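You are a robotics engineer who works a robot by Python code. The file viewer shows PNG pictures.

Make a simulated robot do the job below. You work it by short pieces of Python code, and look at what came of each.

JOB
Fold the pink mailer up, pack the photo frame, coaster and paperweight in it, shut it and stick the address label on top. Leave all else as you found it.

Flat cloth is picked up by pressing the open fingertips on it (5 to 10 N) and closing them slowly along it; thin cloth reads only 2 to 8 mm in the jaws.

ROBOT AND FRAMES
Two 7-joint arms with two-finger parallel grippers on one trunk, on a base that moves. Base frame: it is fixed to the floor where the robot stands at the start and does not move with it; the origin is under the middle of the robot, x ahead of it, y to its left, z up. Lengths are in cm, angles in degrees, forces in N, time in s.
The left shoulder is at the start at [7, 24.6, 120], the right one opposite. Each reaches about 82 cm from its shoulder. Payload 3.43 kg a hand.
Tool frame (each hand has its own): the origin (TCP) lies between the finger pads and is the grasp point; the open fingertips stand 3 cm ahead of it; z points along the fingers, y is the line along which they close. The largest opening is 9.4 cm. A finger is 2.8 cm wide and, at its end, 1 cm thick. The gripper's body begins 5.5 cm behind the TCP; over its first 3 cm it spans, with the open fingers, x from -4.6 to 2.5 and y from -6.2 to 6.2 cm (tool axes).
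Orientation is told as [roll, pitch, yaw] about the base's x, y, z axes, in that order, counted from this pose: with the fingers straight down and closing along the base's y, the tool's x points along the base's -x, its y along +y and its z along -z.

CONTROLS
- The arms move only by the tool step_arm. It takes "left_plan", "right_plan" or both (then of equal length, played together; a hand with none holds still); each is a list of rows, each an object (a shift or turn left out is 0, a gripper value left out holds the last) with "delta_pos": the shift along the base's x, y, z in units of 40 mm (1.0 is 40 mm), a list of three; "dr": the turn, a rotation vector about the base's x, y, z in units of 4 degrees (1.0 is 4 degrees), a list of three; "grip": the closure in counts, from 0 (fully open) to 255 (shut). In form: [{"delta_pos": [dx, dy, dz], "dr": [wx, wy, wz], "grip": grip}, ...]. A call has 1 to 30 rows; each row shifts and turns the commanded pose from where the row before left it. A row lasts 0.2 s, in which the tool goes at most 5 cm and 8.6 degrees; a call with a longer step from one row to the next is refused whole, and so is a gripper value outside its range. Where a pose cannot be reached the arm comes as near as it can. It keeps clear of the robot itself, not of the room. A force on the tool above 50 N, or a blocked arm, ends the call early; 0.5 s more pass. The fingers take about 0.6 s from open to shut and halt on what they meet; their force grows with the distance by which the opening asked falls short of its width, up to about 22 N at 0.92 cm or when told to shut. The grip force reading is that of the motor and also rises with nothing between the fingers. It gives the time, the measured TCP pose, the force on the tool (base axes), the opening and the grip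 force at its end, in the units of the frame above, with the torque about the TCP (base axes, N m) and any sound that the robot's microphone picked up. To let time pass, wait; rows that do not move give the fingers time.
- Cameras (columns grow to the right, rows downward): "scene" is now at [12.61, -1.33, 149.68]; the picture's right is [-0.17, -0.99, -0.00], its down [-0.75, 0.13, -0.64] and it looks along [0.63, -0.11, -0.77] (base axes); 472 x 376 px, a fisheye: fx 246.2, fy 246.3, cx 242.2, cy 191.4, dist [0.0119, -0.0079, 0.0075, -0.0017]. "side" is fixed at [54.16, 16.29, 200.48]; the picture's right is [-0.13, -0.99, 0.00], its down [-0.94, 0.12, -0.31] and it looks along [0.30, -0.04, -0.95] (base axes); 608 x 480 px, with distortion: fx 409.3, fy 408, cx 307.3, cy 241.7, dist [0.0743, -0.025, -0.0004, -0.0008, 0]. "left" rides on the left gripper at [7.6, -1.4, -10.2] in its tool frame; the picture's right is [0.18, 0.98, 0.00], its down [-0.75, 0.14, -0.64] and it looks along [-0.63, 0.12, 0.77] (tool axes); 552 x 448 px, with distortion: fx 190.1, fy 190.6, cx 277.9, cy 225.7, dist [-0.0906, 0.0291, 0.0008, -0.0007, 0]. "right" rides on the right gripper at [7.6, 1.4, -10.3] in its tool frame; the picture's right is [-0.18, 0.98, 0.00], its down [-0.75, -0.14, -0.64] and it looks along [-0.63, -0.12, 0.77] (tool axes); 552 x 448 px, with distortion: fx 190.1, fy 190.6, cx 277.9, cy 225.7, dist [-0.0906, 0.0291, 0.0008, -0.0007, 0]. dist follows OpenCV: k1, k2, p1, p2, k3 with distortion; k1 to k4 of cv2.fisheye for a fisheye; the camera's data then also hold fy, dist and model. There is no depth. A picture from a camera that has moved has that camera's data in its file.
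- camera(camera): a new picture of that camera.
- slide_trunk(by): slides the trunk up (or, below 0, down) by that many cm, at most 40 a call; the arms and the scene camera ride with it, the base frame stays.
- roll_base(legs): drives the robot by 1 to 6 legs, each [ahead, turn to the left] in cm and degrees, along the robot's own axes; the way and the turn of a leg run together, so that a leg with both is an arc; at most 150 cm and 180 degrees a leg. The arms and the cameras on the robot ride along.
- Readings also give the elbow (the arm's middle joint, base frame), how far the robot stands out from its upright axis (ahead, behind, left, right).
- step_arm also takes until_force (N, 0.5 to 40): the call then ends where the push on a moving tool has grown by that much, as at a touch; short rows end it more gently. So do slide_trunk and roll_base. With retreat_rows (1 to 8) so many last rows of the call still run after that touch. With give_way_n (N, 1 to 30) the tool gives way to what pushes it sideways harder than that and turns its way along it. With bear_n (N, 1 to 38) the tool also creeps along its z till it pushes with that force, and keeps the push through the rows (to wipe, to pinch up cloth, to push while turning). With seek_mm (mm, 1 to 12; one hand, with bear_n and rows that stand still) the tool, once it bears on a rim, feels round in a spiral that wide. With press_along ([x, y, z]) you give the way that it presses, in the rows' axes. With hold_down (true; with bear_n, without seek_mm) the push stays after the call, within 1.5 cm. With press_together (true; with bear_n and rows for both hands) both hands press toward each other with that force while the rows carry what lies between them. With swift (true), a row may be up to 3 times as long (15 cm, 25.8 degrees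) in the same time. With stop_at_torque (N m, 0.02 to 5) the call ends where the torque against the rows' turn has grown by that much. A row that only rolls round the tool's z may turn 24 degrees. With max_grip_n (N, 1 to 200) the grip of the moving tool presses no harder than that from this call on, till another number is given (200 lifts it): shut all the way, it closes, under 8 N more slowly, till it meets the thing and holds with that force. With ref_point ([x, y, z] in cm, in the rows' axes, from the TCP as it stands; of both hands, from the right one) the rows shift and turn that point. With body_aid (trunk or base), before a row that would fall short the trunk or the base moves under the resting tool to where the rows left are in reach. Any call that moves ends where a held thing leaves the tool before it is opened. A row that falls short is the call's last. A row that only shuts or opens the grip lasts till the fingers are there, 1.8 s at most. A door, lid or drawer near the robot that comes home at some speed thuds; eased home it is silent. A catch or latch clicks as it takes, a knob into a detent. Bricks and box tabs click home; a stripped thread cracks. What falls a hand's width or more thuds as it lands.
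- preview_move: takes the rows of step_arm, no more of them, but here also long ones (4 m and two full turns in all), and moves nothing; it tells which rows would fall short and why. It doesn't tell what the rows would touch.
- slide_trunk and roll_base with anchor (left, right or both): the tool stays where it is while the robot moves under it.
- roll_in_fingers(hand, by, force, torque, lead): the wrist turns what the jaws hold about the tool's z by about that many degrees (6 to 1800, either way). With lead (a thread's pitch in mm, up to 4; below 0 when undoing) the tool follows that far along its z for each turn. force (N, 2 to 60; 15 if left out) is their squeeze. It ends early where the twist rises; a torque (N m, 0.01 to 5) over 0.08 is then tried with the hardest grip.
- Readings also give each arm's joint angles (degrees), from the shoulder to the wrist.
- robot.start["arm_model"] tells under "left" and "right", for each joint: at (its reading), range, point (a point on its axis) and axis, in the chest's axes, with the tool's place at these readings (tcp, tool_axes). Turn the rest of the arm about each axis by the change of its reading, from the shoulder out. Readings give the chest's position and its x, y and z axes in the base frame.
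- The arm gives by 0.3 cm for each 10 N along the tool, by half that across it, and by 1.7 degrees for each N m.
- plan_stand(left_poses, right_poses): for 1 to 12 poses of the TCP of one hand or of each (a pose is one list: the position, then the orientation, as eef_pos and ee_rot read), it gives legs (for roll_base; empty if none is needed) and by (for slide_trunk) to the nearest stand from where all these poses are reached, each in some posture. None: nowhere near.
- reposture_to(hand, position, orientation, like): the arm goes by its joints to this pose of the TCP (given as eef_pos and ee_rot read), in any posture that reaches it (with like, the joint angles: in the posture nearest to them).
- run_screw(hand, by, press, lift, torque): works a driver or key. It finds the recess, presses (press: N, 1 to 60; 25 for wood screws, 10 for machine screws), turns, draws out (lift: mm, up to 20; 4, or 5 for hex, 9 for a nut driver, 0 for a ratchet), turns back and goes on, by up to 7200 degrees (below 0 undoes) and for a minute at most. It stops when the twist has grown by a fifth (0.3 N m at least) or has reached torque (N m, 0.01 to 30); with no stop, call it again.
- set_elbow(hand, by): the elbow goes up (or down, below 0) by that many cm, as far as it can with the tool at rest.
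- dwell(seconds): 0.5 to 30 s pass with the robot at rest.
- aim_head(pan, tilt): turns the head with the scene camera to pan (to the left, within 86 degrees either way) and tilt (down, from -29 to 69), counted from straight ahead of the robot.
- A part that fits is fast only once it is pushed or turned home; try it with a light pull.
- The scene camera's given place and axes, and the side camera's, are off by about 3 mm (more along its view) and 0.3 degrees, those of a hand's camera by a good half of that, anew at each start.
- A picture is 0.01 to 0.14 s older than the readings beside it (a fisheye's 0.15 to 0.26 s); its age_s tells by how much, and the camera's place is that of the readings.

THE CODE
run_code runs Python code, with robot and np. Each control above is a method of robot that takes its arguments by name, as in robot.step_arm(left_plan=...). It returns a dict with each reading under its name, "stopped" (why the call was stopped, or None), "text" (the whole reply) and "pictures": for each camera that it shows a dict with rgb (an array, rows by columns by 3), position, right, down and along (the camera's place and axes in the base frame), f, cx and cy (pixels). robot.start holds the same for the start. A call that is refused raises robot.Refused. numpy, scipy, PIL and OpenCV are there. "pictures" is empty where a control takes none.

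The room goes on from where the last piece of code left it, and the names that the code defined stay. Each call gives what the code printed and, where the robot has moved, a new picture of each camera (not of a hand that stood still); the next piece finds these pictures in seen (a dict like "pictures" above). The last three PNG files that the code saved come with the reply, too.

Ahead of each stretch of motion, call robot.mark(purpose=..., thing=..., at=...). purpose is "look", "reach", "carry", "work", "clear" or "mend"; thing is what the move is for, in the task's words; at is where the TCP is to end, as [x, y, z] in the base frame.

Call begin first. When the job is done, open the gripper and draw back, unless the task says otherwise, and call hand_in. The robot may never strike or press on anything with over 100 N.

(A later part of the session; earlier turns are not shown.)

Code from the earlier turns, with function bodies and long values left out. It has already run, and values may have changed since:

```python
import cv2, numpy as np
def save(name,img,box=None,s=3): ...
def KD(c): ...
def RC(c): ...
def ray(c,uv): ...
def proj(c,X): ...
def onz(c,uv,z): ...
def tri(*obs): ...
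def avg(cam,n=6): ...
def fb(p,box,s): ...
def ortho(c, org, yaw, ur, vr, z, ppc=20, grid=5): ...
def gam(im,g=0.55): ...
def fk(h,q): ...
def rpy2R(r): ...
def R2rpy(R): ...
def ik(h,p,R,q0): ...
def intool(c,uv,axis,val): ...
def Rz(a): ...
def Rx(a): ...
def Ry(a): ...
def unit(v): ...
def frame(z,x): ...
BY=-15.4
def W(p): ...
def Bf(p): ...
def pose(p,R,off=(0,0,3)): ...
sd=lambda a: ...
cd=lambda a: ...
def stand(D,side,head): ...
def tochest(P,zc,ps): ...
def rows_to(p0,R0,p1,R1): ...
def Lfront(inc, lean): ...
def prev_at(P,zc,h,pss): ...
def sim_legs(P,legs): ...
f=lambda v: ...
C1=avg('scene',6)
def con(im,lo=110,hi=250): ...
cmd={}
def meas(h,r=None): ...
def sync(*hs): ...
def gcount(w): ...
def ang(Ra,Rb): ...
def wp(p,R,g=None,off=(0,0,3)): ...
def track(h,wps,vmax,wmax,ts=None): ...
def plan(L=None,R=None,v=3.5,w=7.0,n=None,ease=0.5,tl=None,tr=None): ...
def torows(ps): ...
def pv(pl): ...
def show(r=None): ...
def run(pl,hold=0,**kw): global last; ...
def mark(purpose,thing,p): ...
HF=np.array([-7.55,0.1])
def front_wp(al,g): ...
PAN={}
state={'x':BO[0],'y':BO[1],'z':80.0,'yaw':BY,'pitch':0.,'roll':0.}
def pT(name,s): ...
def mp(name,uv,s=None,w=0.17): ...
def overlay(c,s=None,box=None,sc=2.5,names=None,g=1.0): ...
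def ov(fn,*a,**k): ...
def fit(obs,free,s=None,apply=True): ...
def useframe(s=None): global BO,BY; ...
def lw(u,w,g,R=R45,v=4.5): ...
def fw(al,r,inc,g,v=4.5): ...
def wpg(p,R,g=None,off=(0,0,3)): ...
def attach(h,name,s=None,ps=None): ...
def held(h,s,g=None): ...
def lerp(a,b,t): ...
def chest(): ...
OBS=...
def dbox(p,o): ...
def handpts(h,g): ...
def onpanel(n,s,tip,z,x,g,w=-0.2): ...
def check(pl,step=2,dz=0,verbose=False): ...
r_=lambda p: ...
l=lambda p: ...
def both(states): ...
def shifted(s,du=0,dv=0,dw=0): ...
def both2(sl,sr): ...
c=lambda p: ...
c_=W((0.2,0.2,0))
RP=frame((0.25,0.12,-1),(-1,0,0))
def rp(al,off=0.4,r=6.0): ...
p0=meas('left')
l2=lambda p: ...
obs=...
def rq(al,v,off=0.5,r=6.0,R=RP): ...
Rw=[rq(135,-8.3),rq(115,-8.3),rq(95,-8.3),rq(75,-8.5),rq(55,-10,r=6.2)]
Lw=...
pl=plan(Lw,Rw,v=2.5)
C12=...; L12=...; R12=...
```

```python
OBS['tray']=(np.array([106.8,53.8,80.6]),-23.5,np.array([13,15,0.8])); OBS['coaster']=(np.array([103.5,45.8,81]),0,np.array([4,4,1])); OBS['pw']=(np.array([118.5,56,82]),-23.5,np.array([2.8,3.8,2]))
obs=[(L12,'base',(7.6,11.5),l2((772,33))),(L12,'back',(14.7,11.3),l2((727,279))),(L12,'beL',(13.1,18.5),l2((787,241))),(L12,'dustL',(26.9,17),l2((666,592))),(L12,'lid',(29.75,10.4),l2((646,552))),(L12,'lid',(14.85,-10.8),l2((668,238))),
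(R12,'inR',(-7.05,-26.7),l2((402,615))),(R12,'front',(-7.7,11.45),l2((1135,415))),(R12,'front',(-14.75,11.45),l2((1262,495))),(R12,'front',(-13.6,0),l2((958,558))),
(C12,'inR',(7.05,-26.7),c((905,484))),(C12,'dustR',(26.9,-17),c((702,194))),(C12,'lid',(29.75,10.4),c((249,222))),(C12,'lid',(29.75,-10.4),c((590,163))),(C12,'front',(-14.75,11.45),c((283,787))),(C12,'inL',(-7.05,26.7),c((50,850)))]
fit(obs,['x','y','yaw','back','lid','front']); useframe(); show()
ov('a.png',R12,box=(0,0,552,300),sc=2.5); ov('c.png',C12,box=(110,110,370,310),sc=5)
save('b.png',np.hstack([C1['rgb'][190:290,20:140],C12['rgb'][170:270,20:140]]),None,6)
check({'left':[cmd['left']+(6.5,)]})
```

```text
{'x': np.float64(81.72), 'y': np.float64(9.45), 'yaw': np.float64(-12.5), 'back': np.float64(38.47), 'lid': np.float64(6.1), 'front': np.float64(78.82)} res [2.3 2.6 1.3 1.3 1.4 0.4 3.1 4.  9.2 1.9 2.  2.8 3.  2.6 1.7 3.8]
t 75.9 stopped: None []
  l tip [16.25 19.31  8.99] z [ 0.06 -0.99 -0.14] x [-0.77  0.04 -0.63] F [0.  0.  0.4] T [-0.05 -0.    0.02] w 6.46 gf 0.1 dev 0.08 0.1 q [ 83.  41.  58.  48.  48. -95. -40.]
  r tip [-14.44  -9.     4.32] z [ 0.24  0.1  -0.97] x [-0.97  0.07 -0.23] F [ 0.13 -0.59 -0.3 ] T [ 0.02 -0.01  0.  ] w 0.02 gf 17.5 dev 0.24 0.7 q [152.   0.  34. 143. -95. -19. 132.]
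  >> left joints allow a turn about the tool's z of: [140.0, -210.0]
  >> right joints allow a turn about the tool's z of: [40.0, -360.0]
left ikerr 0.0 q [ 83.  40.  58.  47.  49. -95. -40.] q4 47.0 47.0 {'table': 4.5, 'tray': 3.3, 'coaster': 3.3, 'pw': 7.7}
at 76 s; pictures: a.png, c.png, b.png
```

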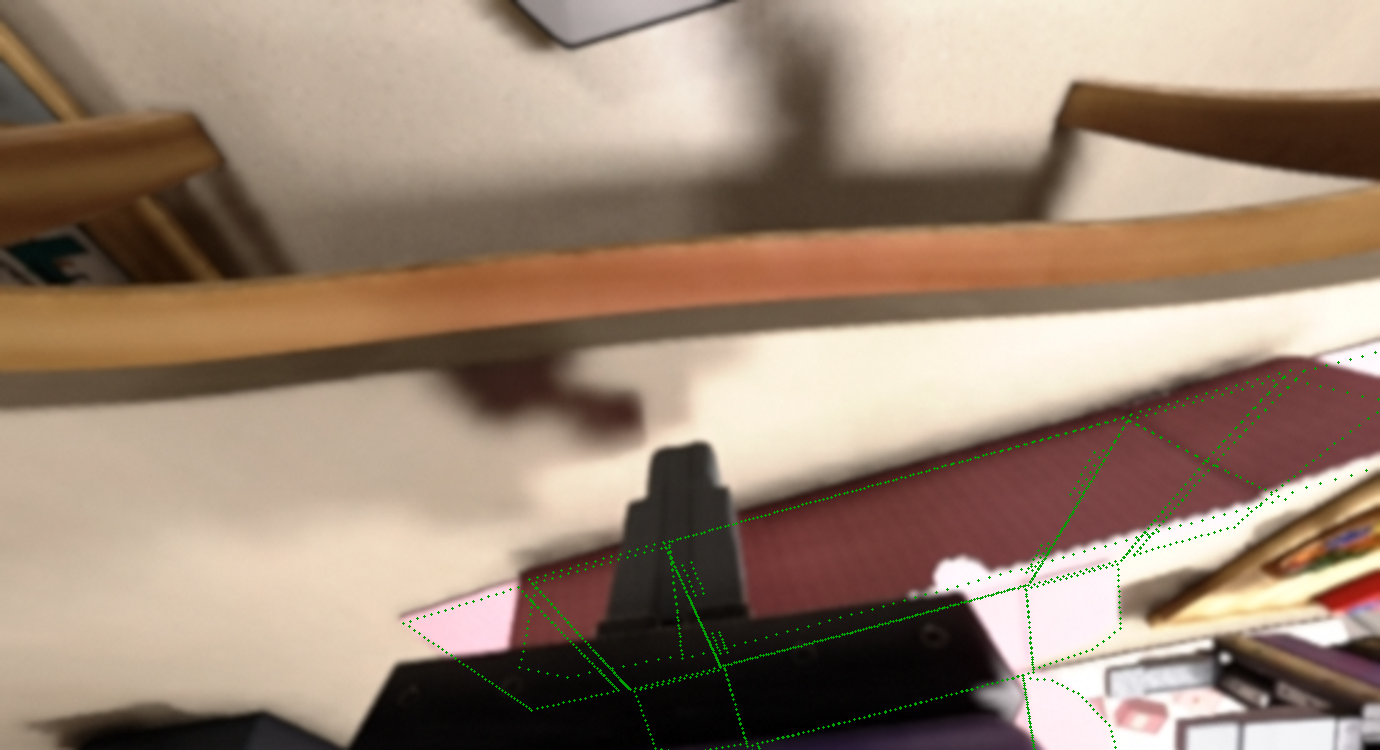

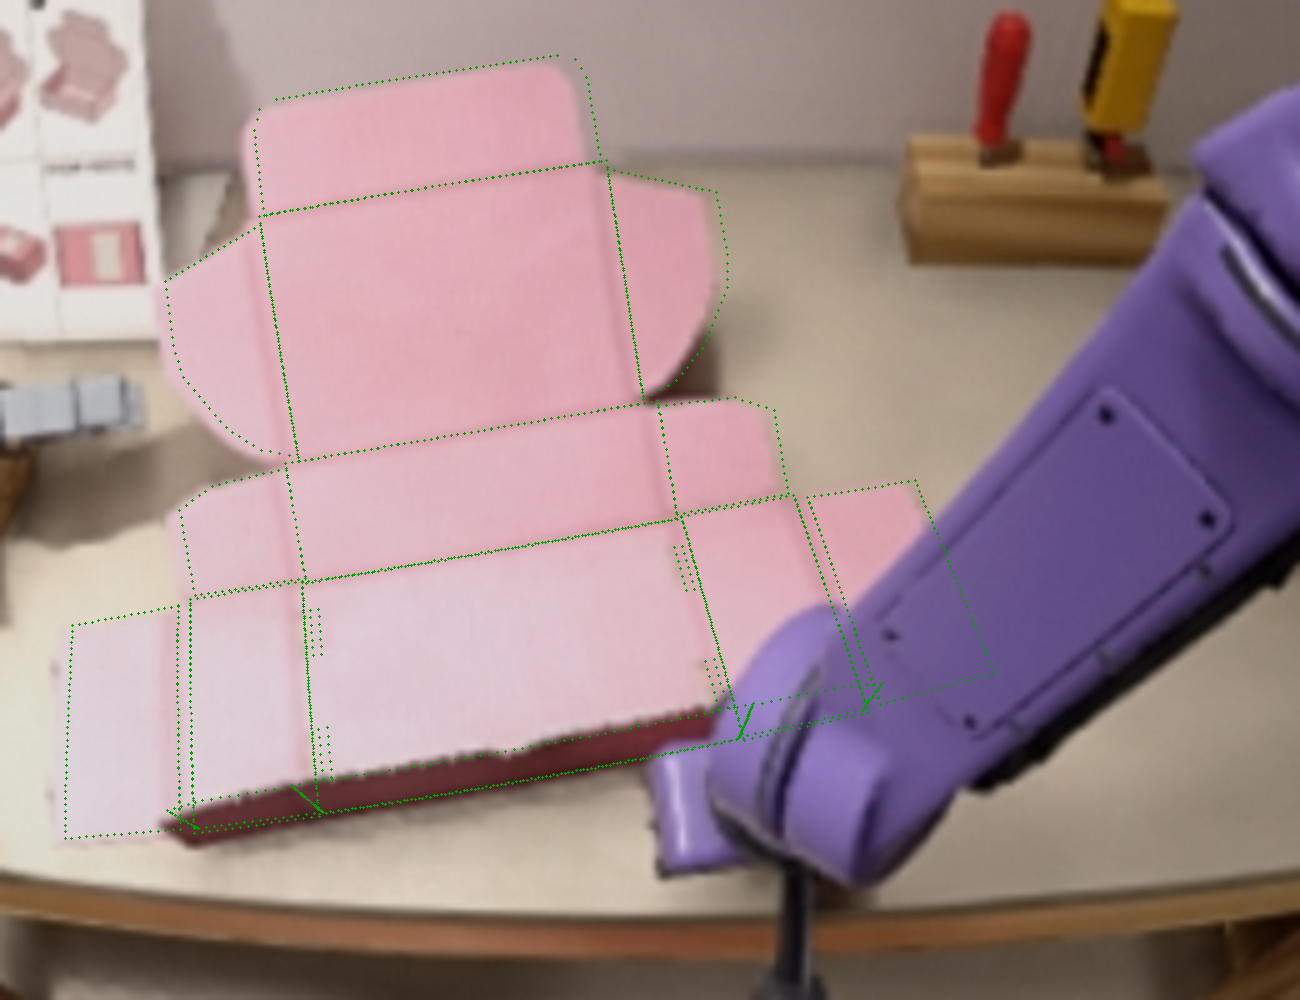

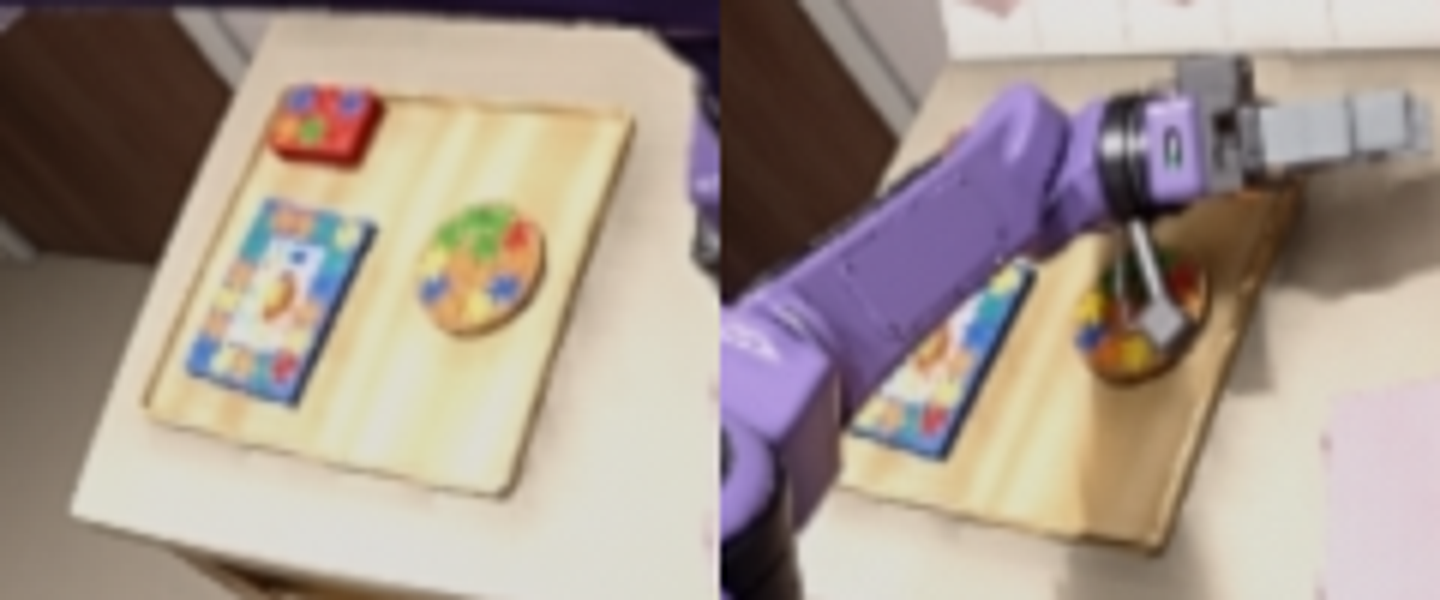

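```python
from matplotlib.path import Path as MPath
```

```text
Traceback (most recent call last):
  File "code41", line 2, in <module>
    from matplotlib.path import Path as MPath
ModuleNotFoundError: No module named 'matplotlib'
at 76 s; pictures: none, as the robot has not moved
```

```python
def fingerpts(g,sy):
    P=[]
    for z in np.arange(3,-5.6,-0.25):
        t=1.0 if z>0.01 else 1.3
        for x in (-1.4,0,1.4):
            P+=[(x,sy*(g/2-0.15 if g>0.3 else 0),z),(x,sy*(g/2+t),z)]
    return np.array(P)
def inside(name,uv,m=0.05):
    o=np.array(PAN[name][3],np.float32).reshape(-1,1,2)
    return np.array([cv2.pointPolygonTest(o,(float(a),float(b)),True)>-m for a,b in uv])
def touch(name,s,uv,Rb,g,sy=0,side=-1,gap=0.0,world=False):
    """tool pose with finger sy (0: both, shut) just touching the panel's outer (-1) or inner (+1) face near flat point uv"""
    R,t=pT(name,s); Rt=Rb if world else Rz(BY)@Rb
    P=np.r_[fingerpts(g,1),fingerpts(g,-1)] if sy==0 else fingerpts(g,sy)
    Rl=R.T@Rt; tipP=P[P[:,2]>2.99]; d=side*(tipP@Rl.T)[:,2]; w=np.exp(-(d-d.min())/0.25); ref=(tipP*w[:,None]).sum(0)/w.sum()
    p=np.array([uv[0],uv[1],0.09])-Rl@ref; Q=P@Rl.T+p; ins=inside(name,Q[:,:2])
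    p[2]+=side*(0.2+gap-(side*(Q[ins,2]-0.09)).min())
    return (R@p+t,Rt,g)
state['front']=80; sync()
Lw=[onpanel('dustL',dict(state,dustL=4),(20,14),(0,-1,0),(-1,0,0),4.5,0.1),onpanel('lid',state,(20,8.8),(0,-1,0),(-1,0,0),2.6,0.09)]
RE=Ry(-6)@frame((0,0,-1),(0,-1,0))
def fe(b,g,gap=0,r=5.0): return touch('feR',dict(state,feR=b),(-10.2,-11.45-r),RE,g,-1,gap=gap)
Rw=[fe(0,5.5,1.2)]
pl=plan(Lw,Rw); check(pl)
if pv(pl):
    mark('reach','lid and front right ear of the pink mailer',Rw[-1][0]); run(pl)
    run(plan([Lw[-1][:2]+(0,)],n=2,ease=0),hold=1)
    L12=avg('left',2);R12=avg('right',2);C12=avg('scene',2)
    ov('a.png',R12,box=(0,0,552,300),sc=2.5); ov('b.png',L12,box=(0,0,552,300),sc=2.5); ov('c.png',C12,box=(110,110,370,310),sc=5)
```

```text
left ikerr 0.0 q [ 76.  27.  64.  39.  53. -95. -47.] q4 39.0 47.0 {'table': 1.3, 'card': 6.2, 'tray': 0.8, 'coaster': 1.0, 'pw': 7.7}
right ikerr 0.3 q [141.  20.  25. 140. -78. -36.  10.] q4 140.0 142.0 {'table': 1.7}
preview(14 rows): every row is in reach
t 79.4 stopped: None []
  l tip [17.    8.62  8.72] z [ 0. -1. -0.] x [-0.71 -0.   -0.7 ] F [-0.63  0.07  0.8 ] T [-0.01  0.01 -0.01] w 2.66 gf 0.0 dev 0.43 0.3 q [ 77.  28.  64.  41.  53. -93. -47.]
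  r tip [-13.92 -16.33   1.98] z [ 0.11  0.   -0.99] x [ 0. -1. -0.] F [ 0.92 -0.    0.  ] T [-0.02  0.02 -0.02] w 5.51 gf 0.0 dev 0.27 0.2 q [143.  17.  25. 140. -78. -33.   9.]
  >> left joints allow a turn about the tool's z of: [130.0, -220.0]
  >> right joints allow a turn about the tool's z of: [280.0, -190.0]
t 80.6 stopped: None []
  l tip [17.03  8.64  8.67] z [ 0. -1. -0.] x [-0.71 -0.   -0.7 ] F [ 0.25 -0.66  0.  ] T [ 0.04 -0.06  0.  ] w 0.68 gf 21.6 dev 0.38 0.3 q [ 77.  28.  64.  40.  53. -94. -47.]
  r tip [-13.93 -16.34   1.98] z [ 0.11  0.   -0.99] x [ 0. -1. -0.] F [-0.94  0.1  -0.1 ] T [-0.01  0.01  0.  ] w 5.51 gf 0.1 dev 0.28 0.2 q [143.  17.  25. 140. -78. -33.   9.]
  >> left joints allow a turn about the tool's z of: [130.0, -220.0]
at 81 s; pictures: scene, right, left, side, a.png, b.png, c.png
```

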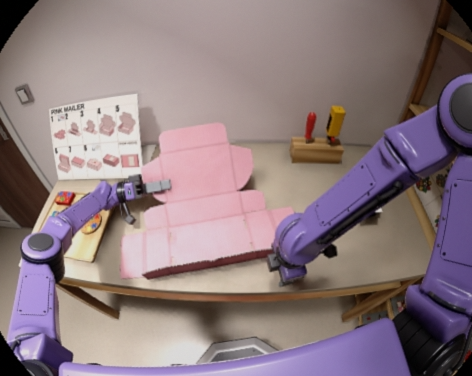

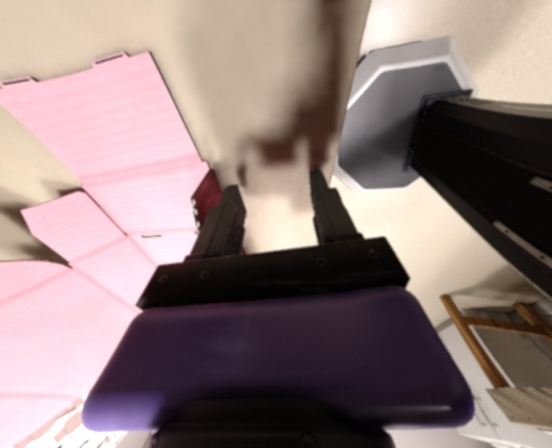

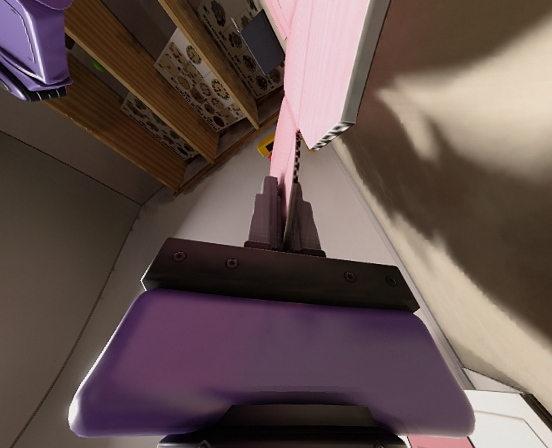

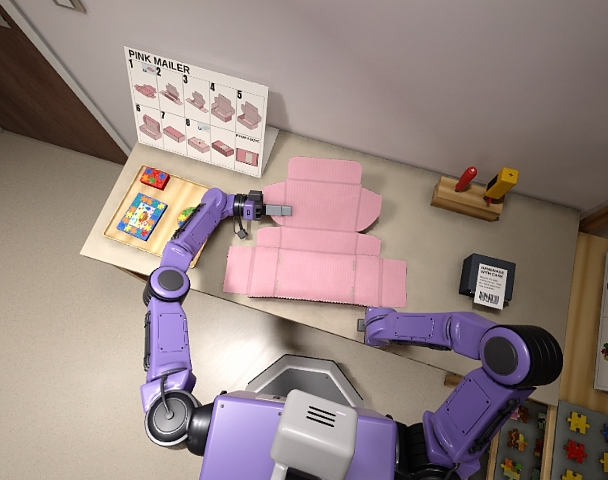

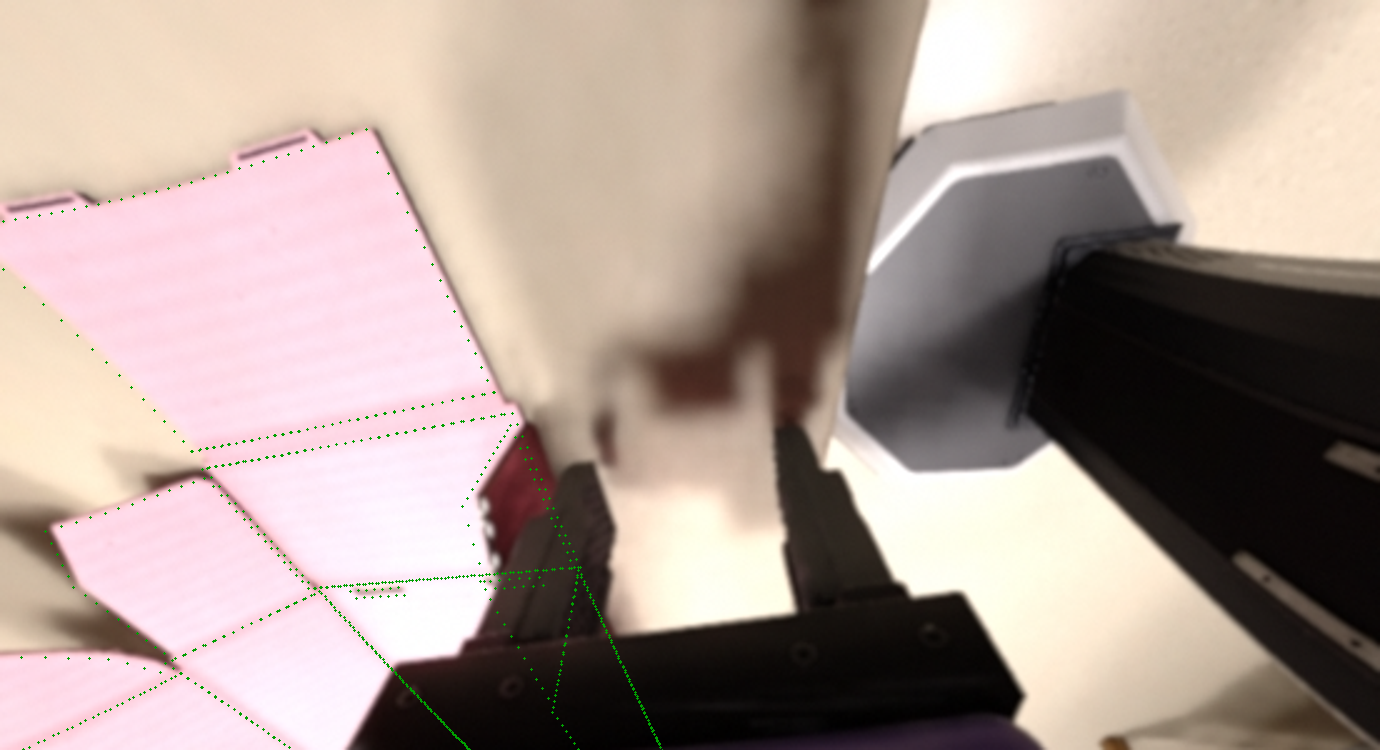

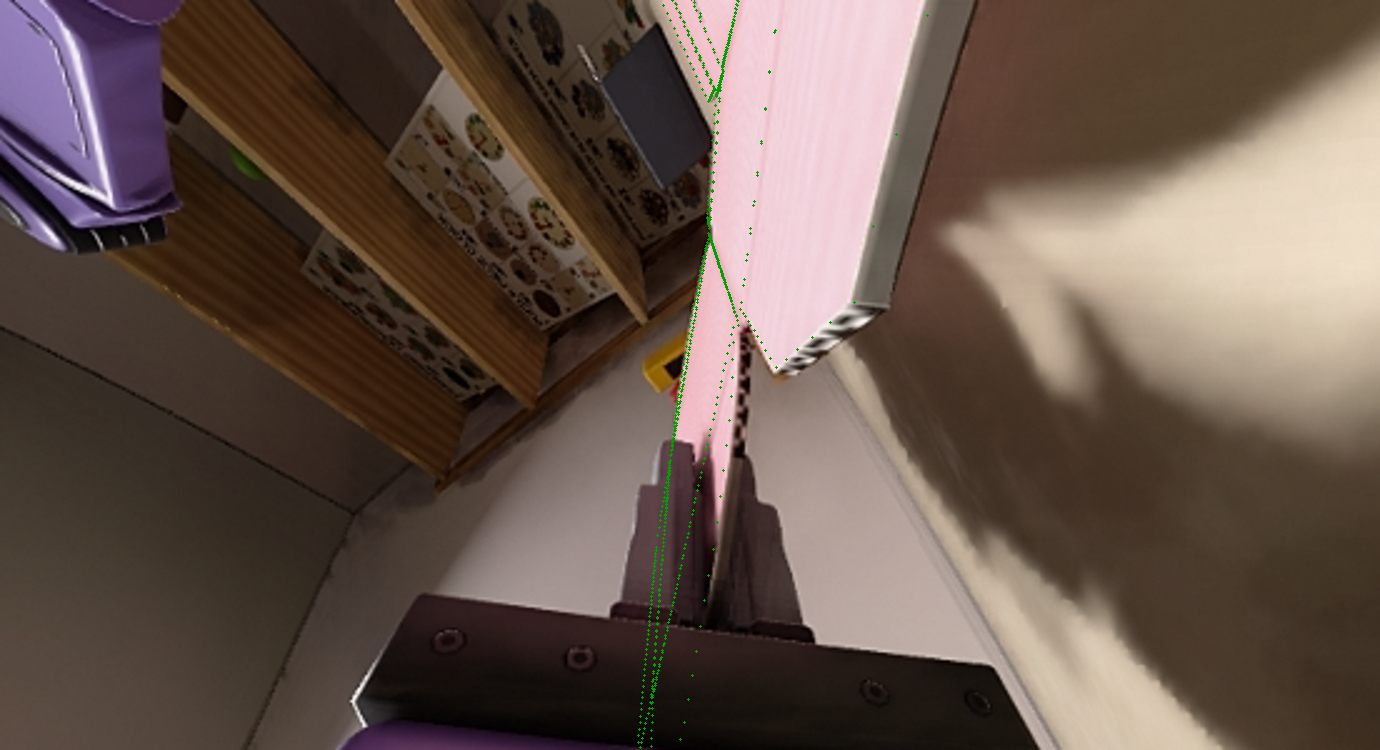

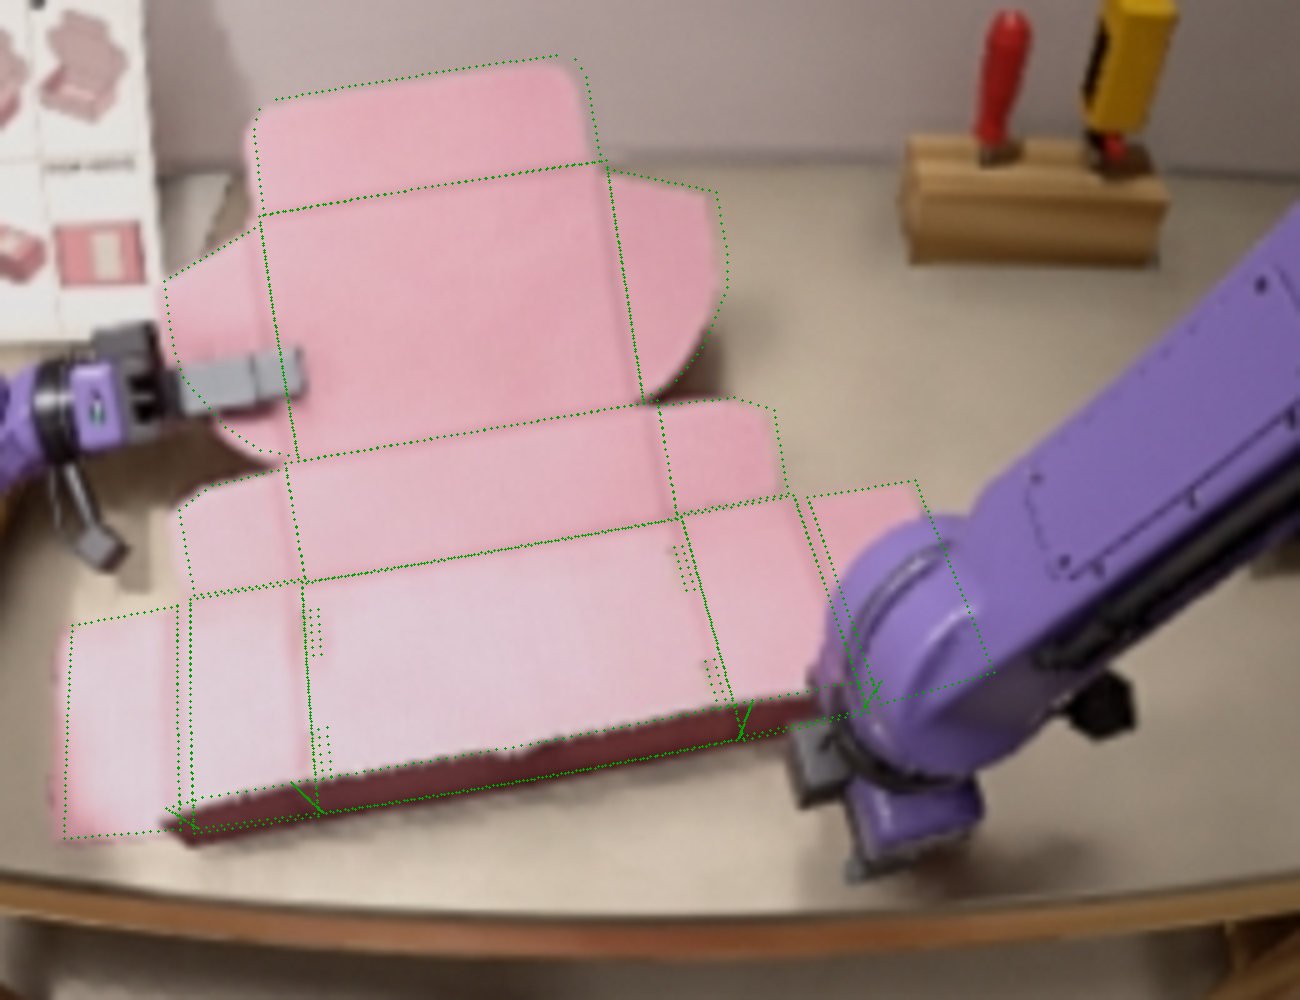

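```python
R12p=[(R12,'inR',(-7.05,-26.7),l2((375,128))),(R12,'outR',(-7.65,-18.85),l2((517,402))),(R12,'base',(3.95,-11.2),l2((379,591))),(R12,'beR',(13.1,-18.5),l2((50,526))),(R12,'base',(7.6,-11.5),l2((320,589)))]
sR=fit(R12p,['x','y'],apply=False); print(Bf([sR['x'],sR['y'],80]))
def earpath(n,s,bs,Rb,sy,cl,r=5.0,hgt=-10.2):
    sg=1 if n[-1]=='L' else -1; out=[]
    for b,c in zip(bs,cl):
        s2=dict(s); s2[n]=b; s2['front']=float(np.interp(b,[60,115],[s['front'],84])); g=5.5
        for it in range(3):
            w=touch(n,s2,(hgt,sg*(11.45+r)),Rb,g,sy)
            R,t=pT('front',s2); pB=R.T@(w[0]+w[1]@np.array([0,-sy*g/2,0])-t)
            if b>=85: g=float(np.clip(g+(pB[2]-(0.09-0.35-c)),1,9.4))
        out.append(w)
    return out
bs=[0,15,30,45,60,75,90,100,110,122,134,146,134,120,105,90,76]; cl=[0,0,0,0,0,0,1.4,1.0,.5,.15,.05,0,.2,.5,1.0,1.4,1.4]
Rw=earpath('feR',sR,bs,RE,-1,cl); Rw[-1]=touch('feR',dict(sR,feR=76),(-10.2,-16.45),RE,6.5,-1,gap=0.3)
for b,w in zip(bs,Rw): print(b,Bf(w[0]+3*w[1][:,2]),round(w[2],1))
pl=plan(R=Rw,v=1.2,ease=0.2); 
if pv(pl):
    mark('work','fold the front right ear of the pink mailer in',Rw[-1][0]); run(pl)
    state.update(feR=82)
    R13=avg('right',2);C13=avg('scene',2)
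    ov('a.png',R13,box=(0,0,552,300),sc=2.5); ov('c.png',C13,box=(110,110,370,310),sc=5)
```

```text
{'x': np.float64(81.45), 'y': np.float64(9.49)} res [1.4 3.5 0.4 1.6 0.5]
[-0.27 -0.03  0.  ]
0 [-12.78 -16.48   2.27] 5.5
15 [-11.55 -17.56   2.49] 5.5
30 [-10.17 -17.49   2.73] 5.5
45 [ -8.94 -16.84   2.95] 5.5
60 [ -7.91 -15.83   3.12] 5.5
75 [ -7.03 -14.55   3.18] 5.5
90 [ -6.85 -13.08   3.12] 6.4
100 [ -6.49 -12.27   3.09] 6.2
110 [ -6.19 -11.42   3.06] 5.6
122 [ -6.14 -10.44   3.03] 4.9
134 [-6.37 -9.56  3.01] 4.3
146 [-6.72 -8.81  2.97] 3.5
134 [-6.45 -9.56  3.  ] 4.4
120 [ -6.28 -10.59   3.02] 5.4
105 [ -6.45 -11.84   3.06] 6.2
90 [ -6.85 -13.08   3.12] 6.4
76 [ -7.62 -14.77   3.2 ] 6.5
preview(18 rows): every row is in reach
t 84.9 stopped: None []
  l tip [17.03  8.61  8.71] z [ 0. -1.  0.] x [-0.71 -0.   -0.7 ] F [-0.75  0.14 -0.3 ] T [ 0.09 -0.   -0.07] w 0.68 gf 21.9 dev 0.41 0.2 q [ 76.  27.  64.  40.  53. -94. -47.]
  r tip [ -7.72 -14.69   3.34] z [ 0.11  0.   -0.99] x [ 0. -1. -0.] F [0.01 0.41 0.8 ] T [-0.01 -0.02 -0.03] w 6.55 gf 0.1 dev 0.19 0.3 q [138.  18.  29. 128. -63. -40.  -4.]
  >> right joints allow a turn about the tool's z of: [220.0, -180.0]
at 85 s; pictures: scene, right, side, a.png, c.png
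```

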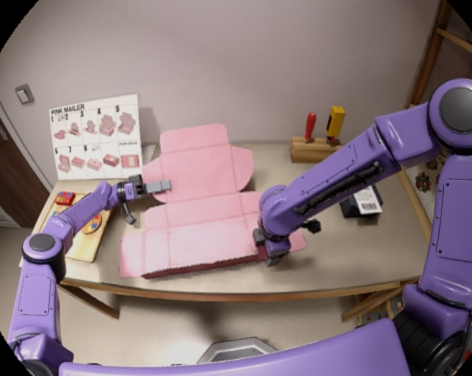

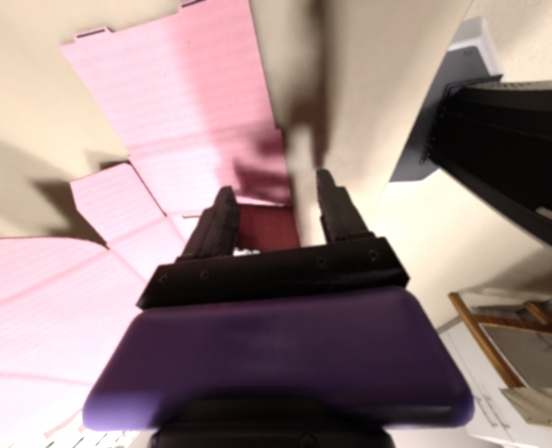

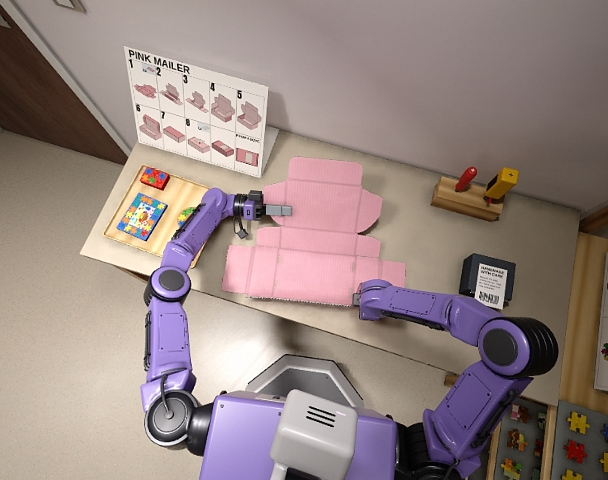

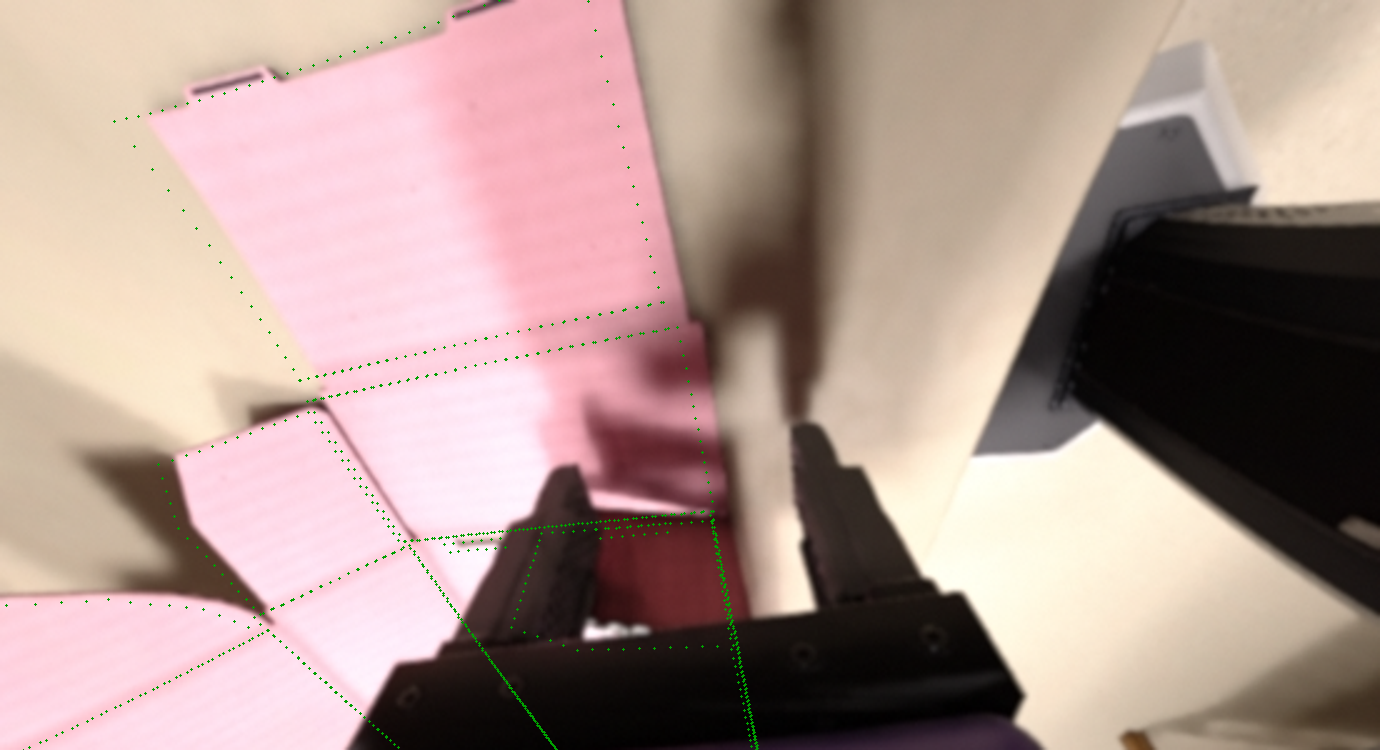

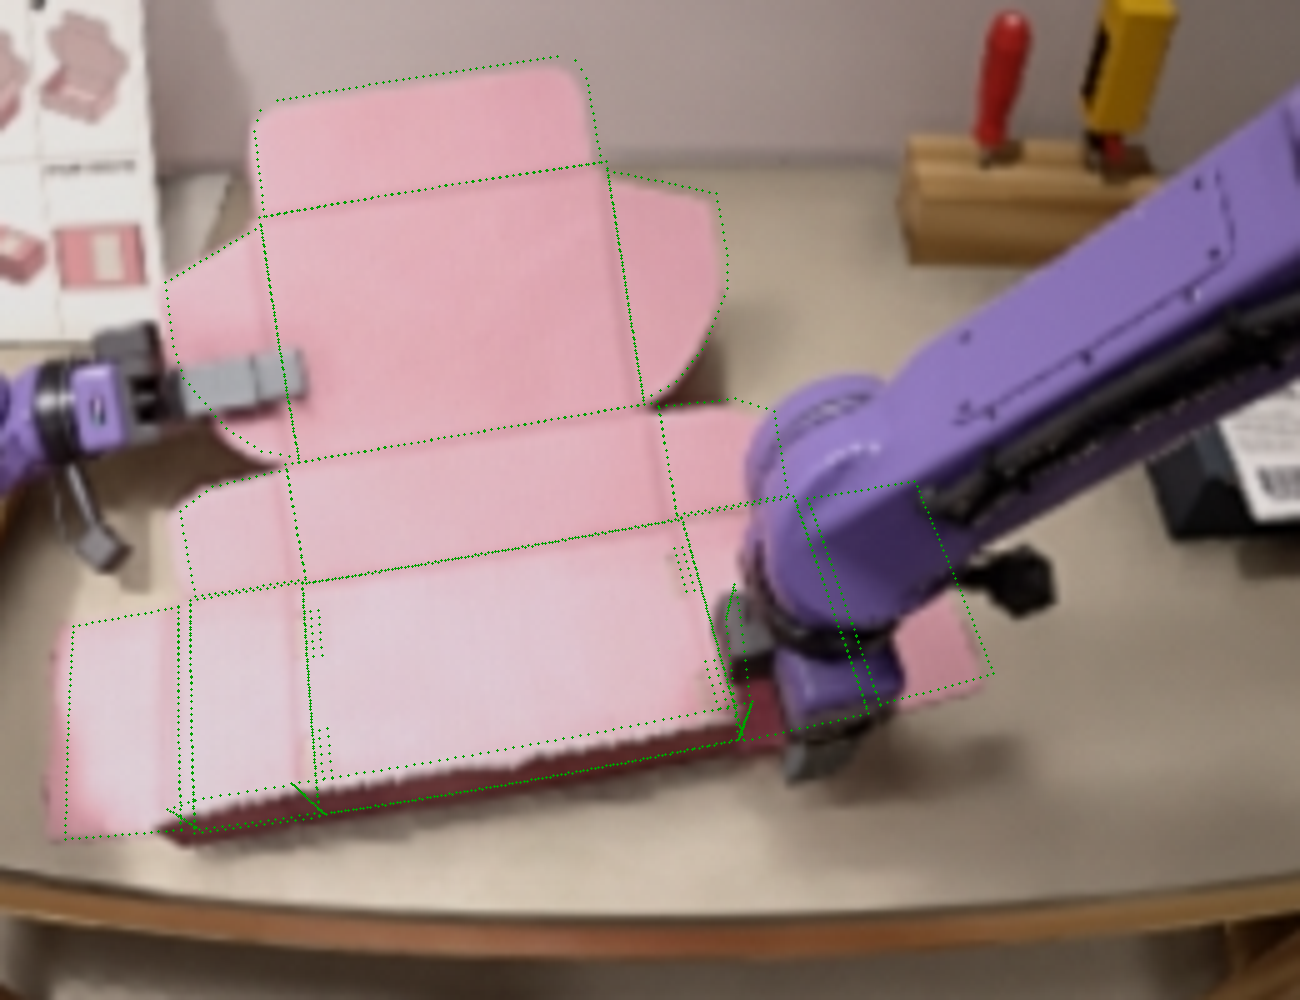

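```python
a=touch('feR',dict(sR,feR=52),(-10.2,-16.8),RE,6.5,-1,gap=0.3)
mark('clear','front right ear of the pink mailer',a[0]); run(plan(R=[a],v=1.2),hold=1)
R13=avg('right',3);C13=avg('scene',3);S13=avg('side',3)
state.update(sR); state.update(feR=70,front=75)
ov('a.png',R13,box=(100,80,400,280),sc=4.5,g=0.6); ov('c.png',C13,box=(110,110,370,310),sc=5); save('b.png',S13['rgb'],(300,240,420,340),9)
```

```text
t 86.0 stopped: None []
  l tip [17.02  8.57  8.71] z [ 0. -1.  0.] x [-0.71 -0.   -0.7 ] F [-0.16 -0.65 -1.1 ] T [-0.01  0.02 -0.01] w 0.68 gf 22.0 dev 0.43 0.2 q [ 76.  27.  64.  40.  53. -94. -47.]
  r tip [ -8.97 -16.75   2.97] z [ 0.11  0.   -0.99] x [ 0. -1. -0.] F [0.18 0.55 0.2 ] T [-0.01  0.01 -0.02] w 6.56 gf 0.1 dev 0.19 0.3 q [140.  22.  26. 132. -66. -39.  -4.]
  >> right joints allow a turn about the tool's z of: [250.0, -180.0]
at 86 s; pictures: scene, right, side, a.png, c.png, b.png
```

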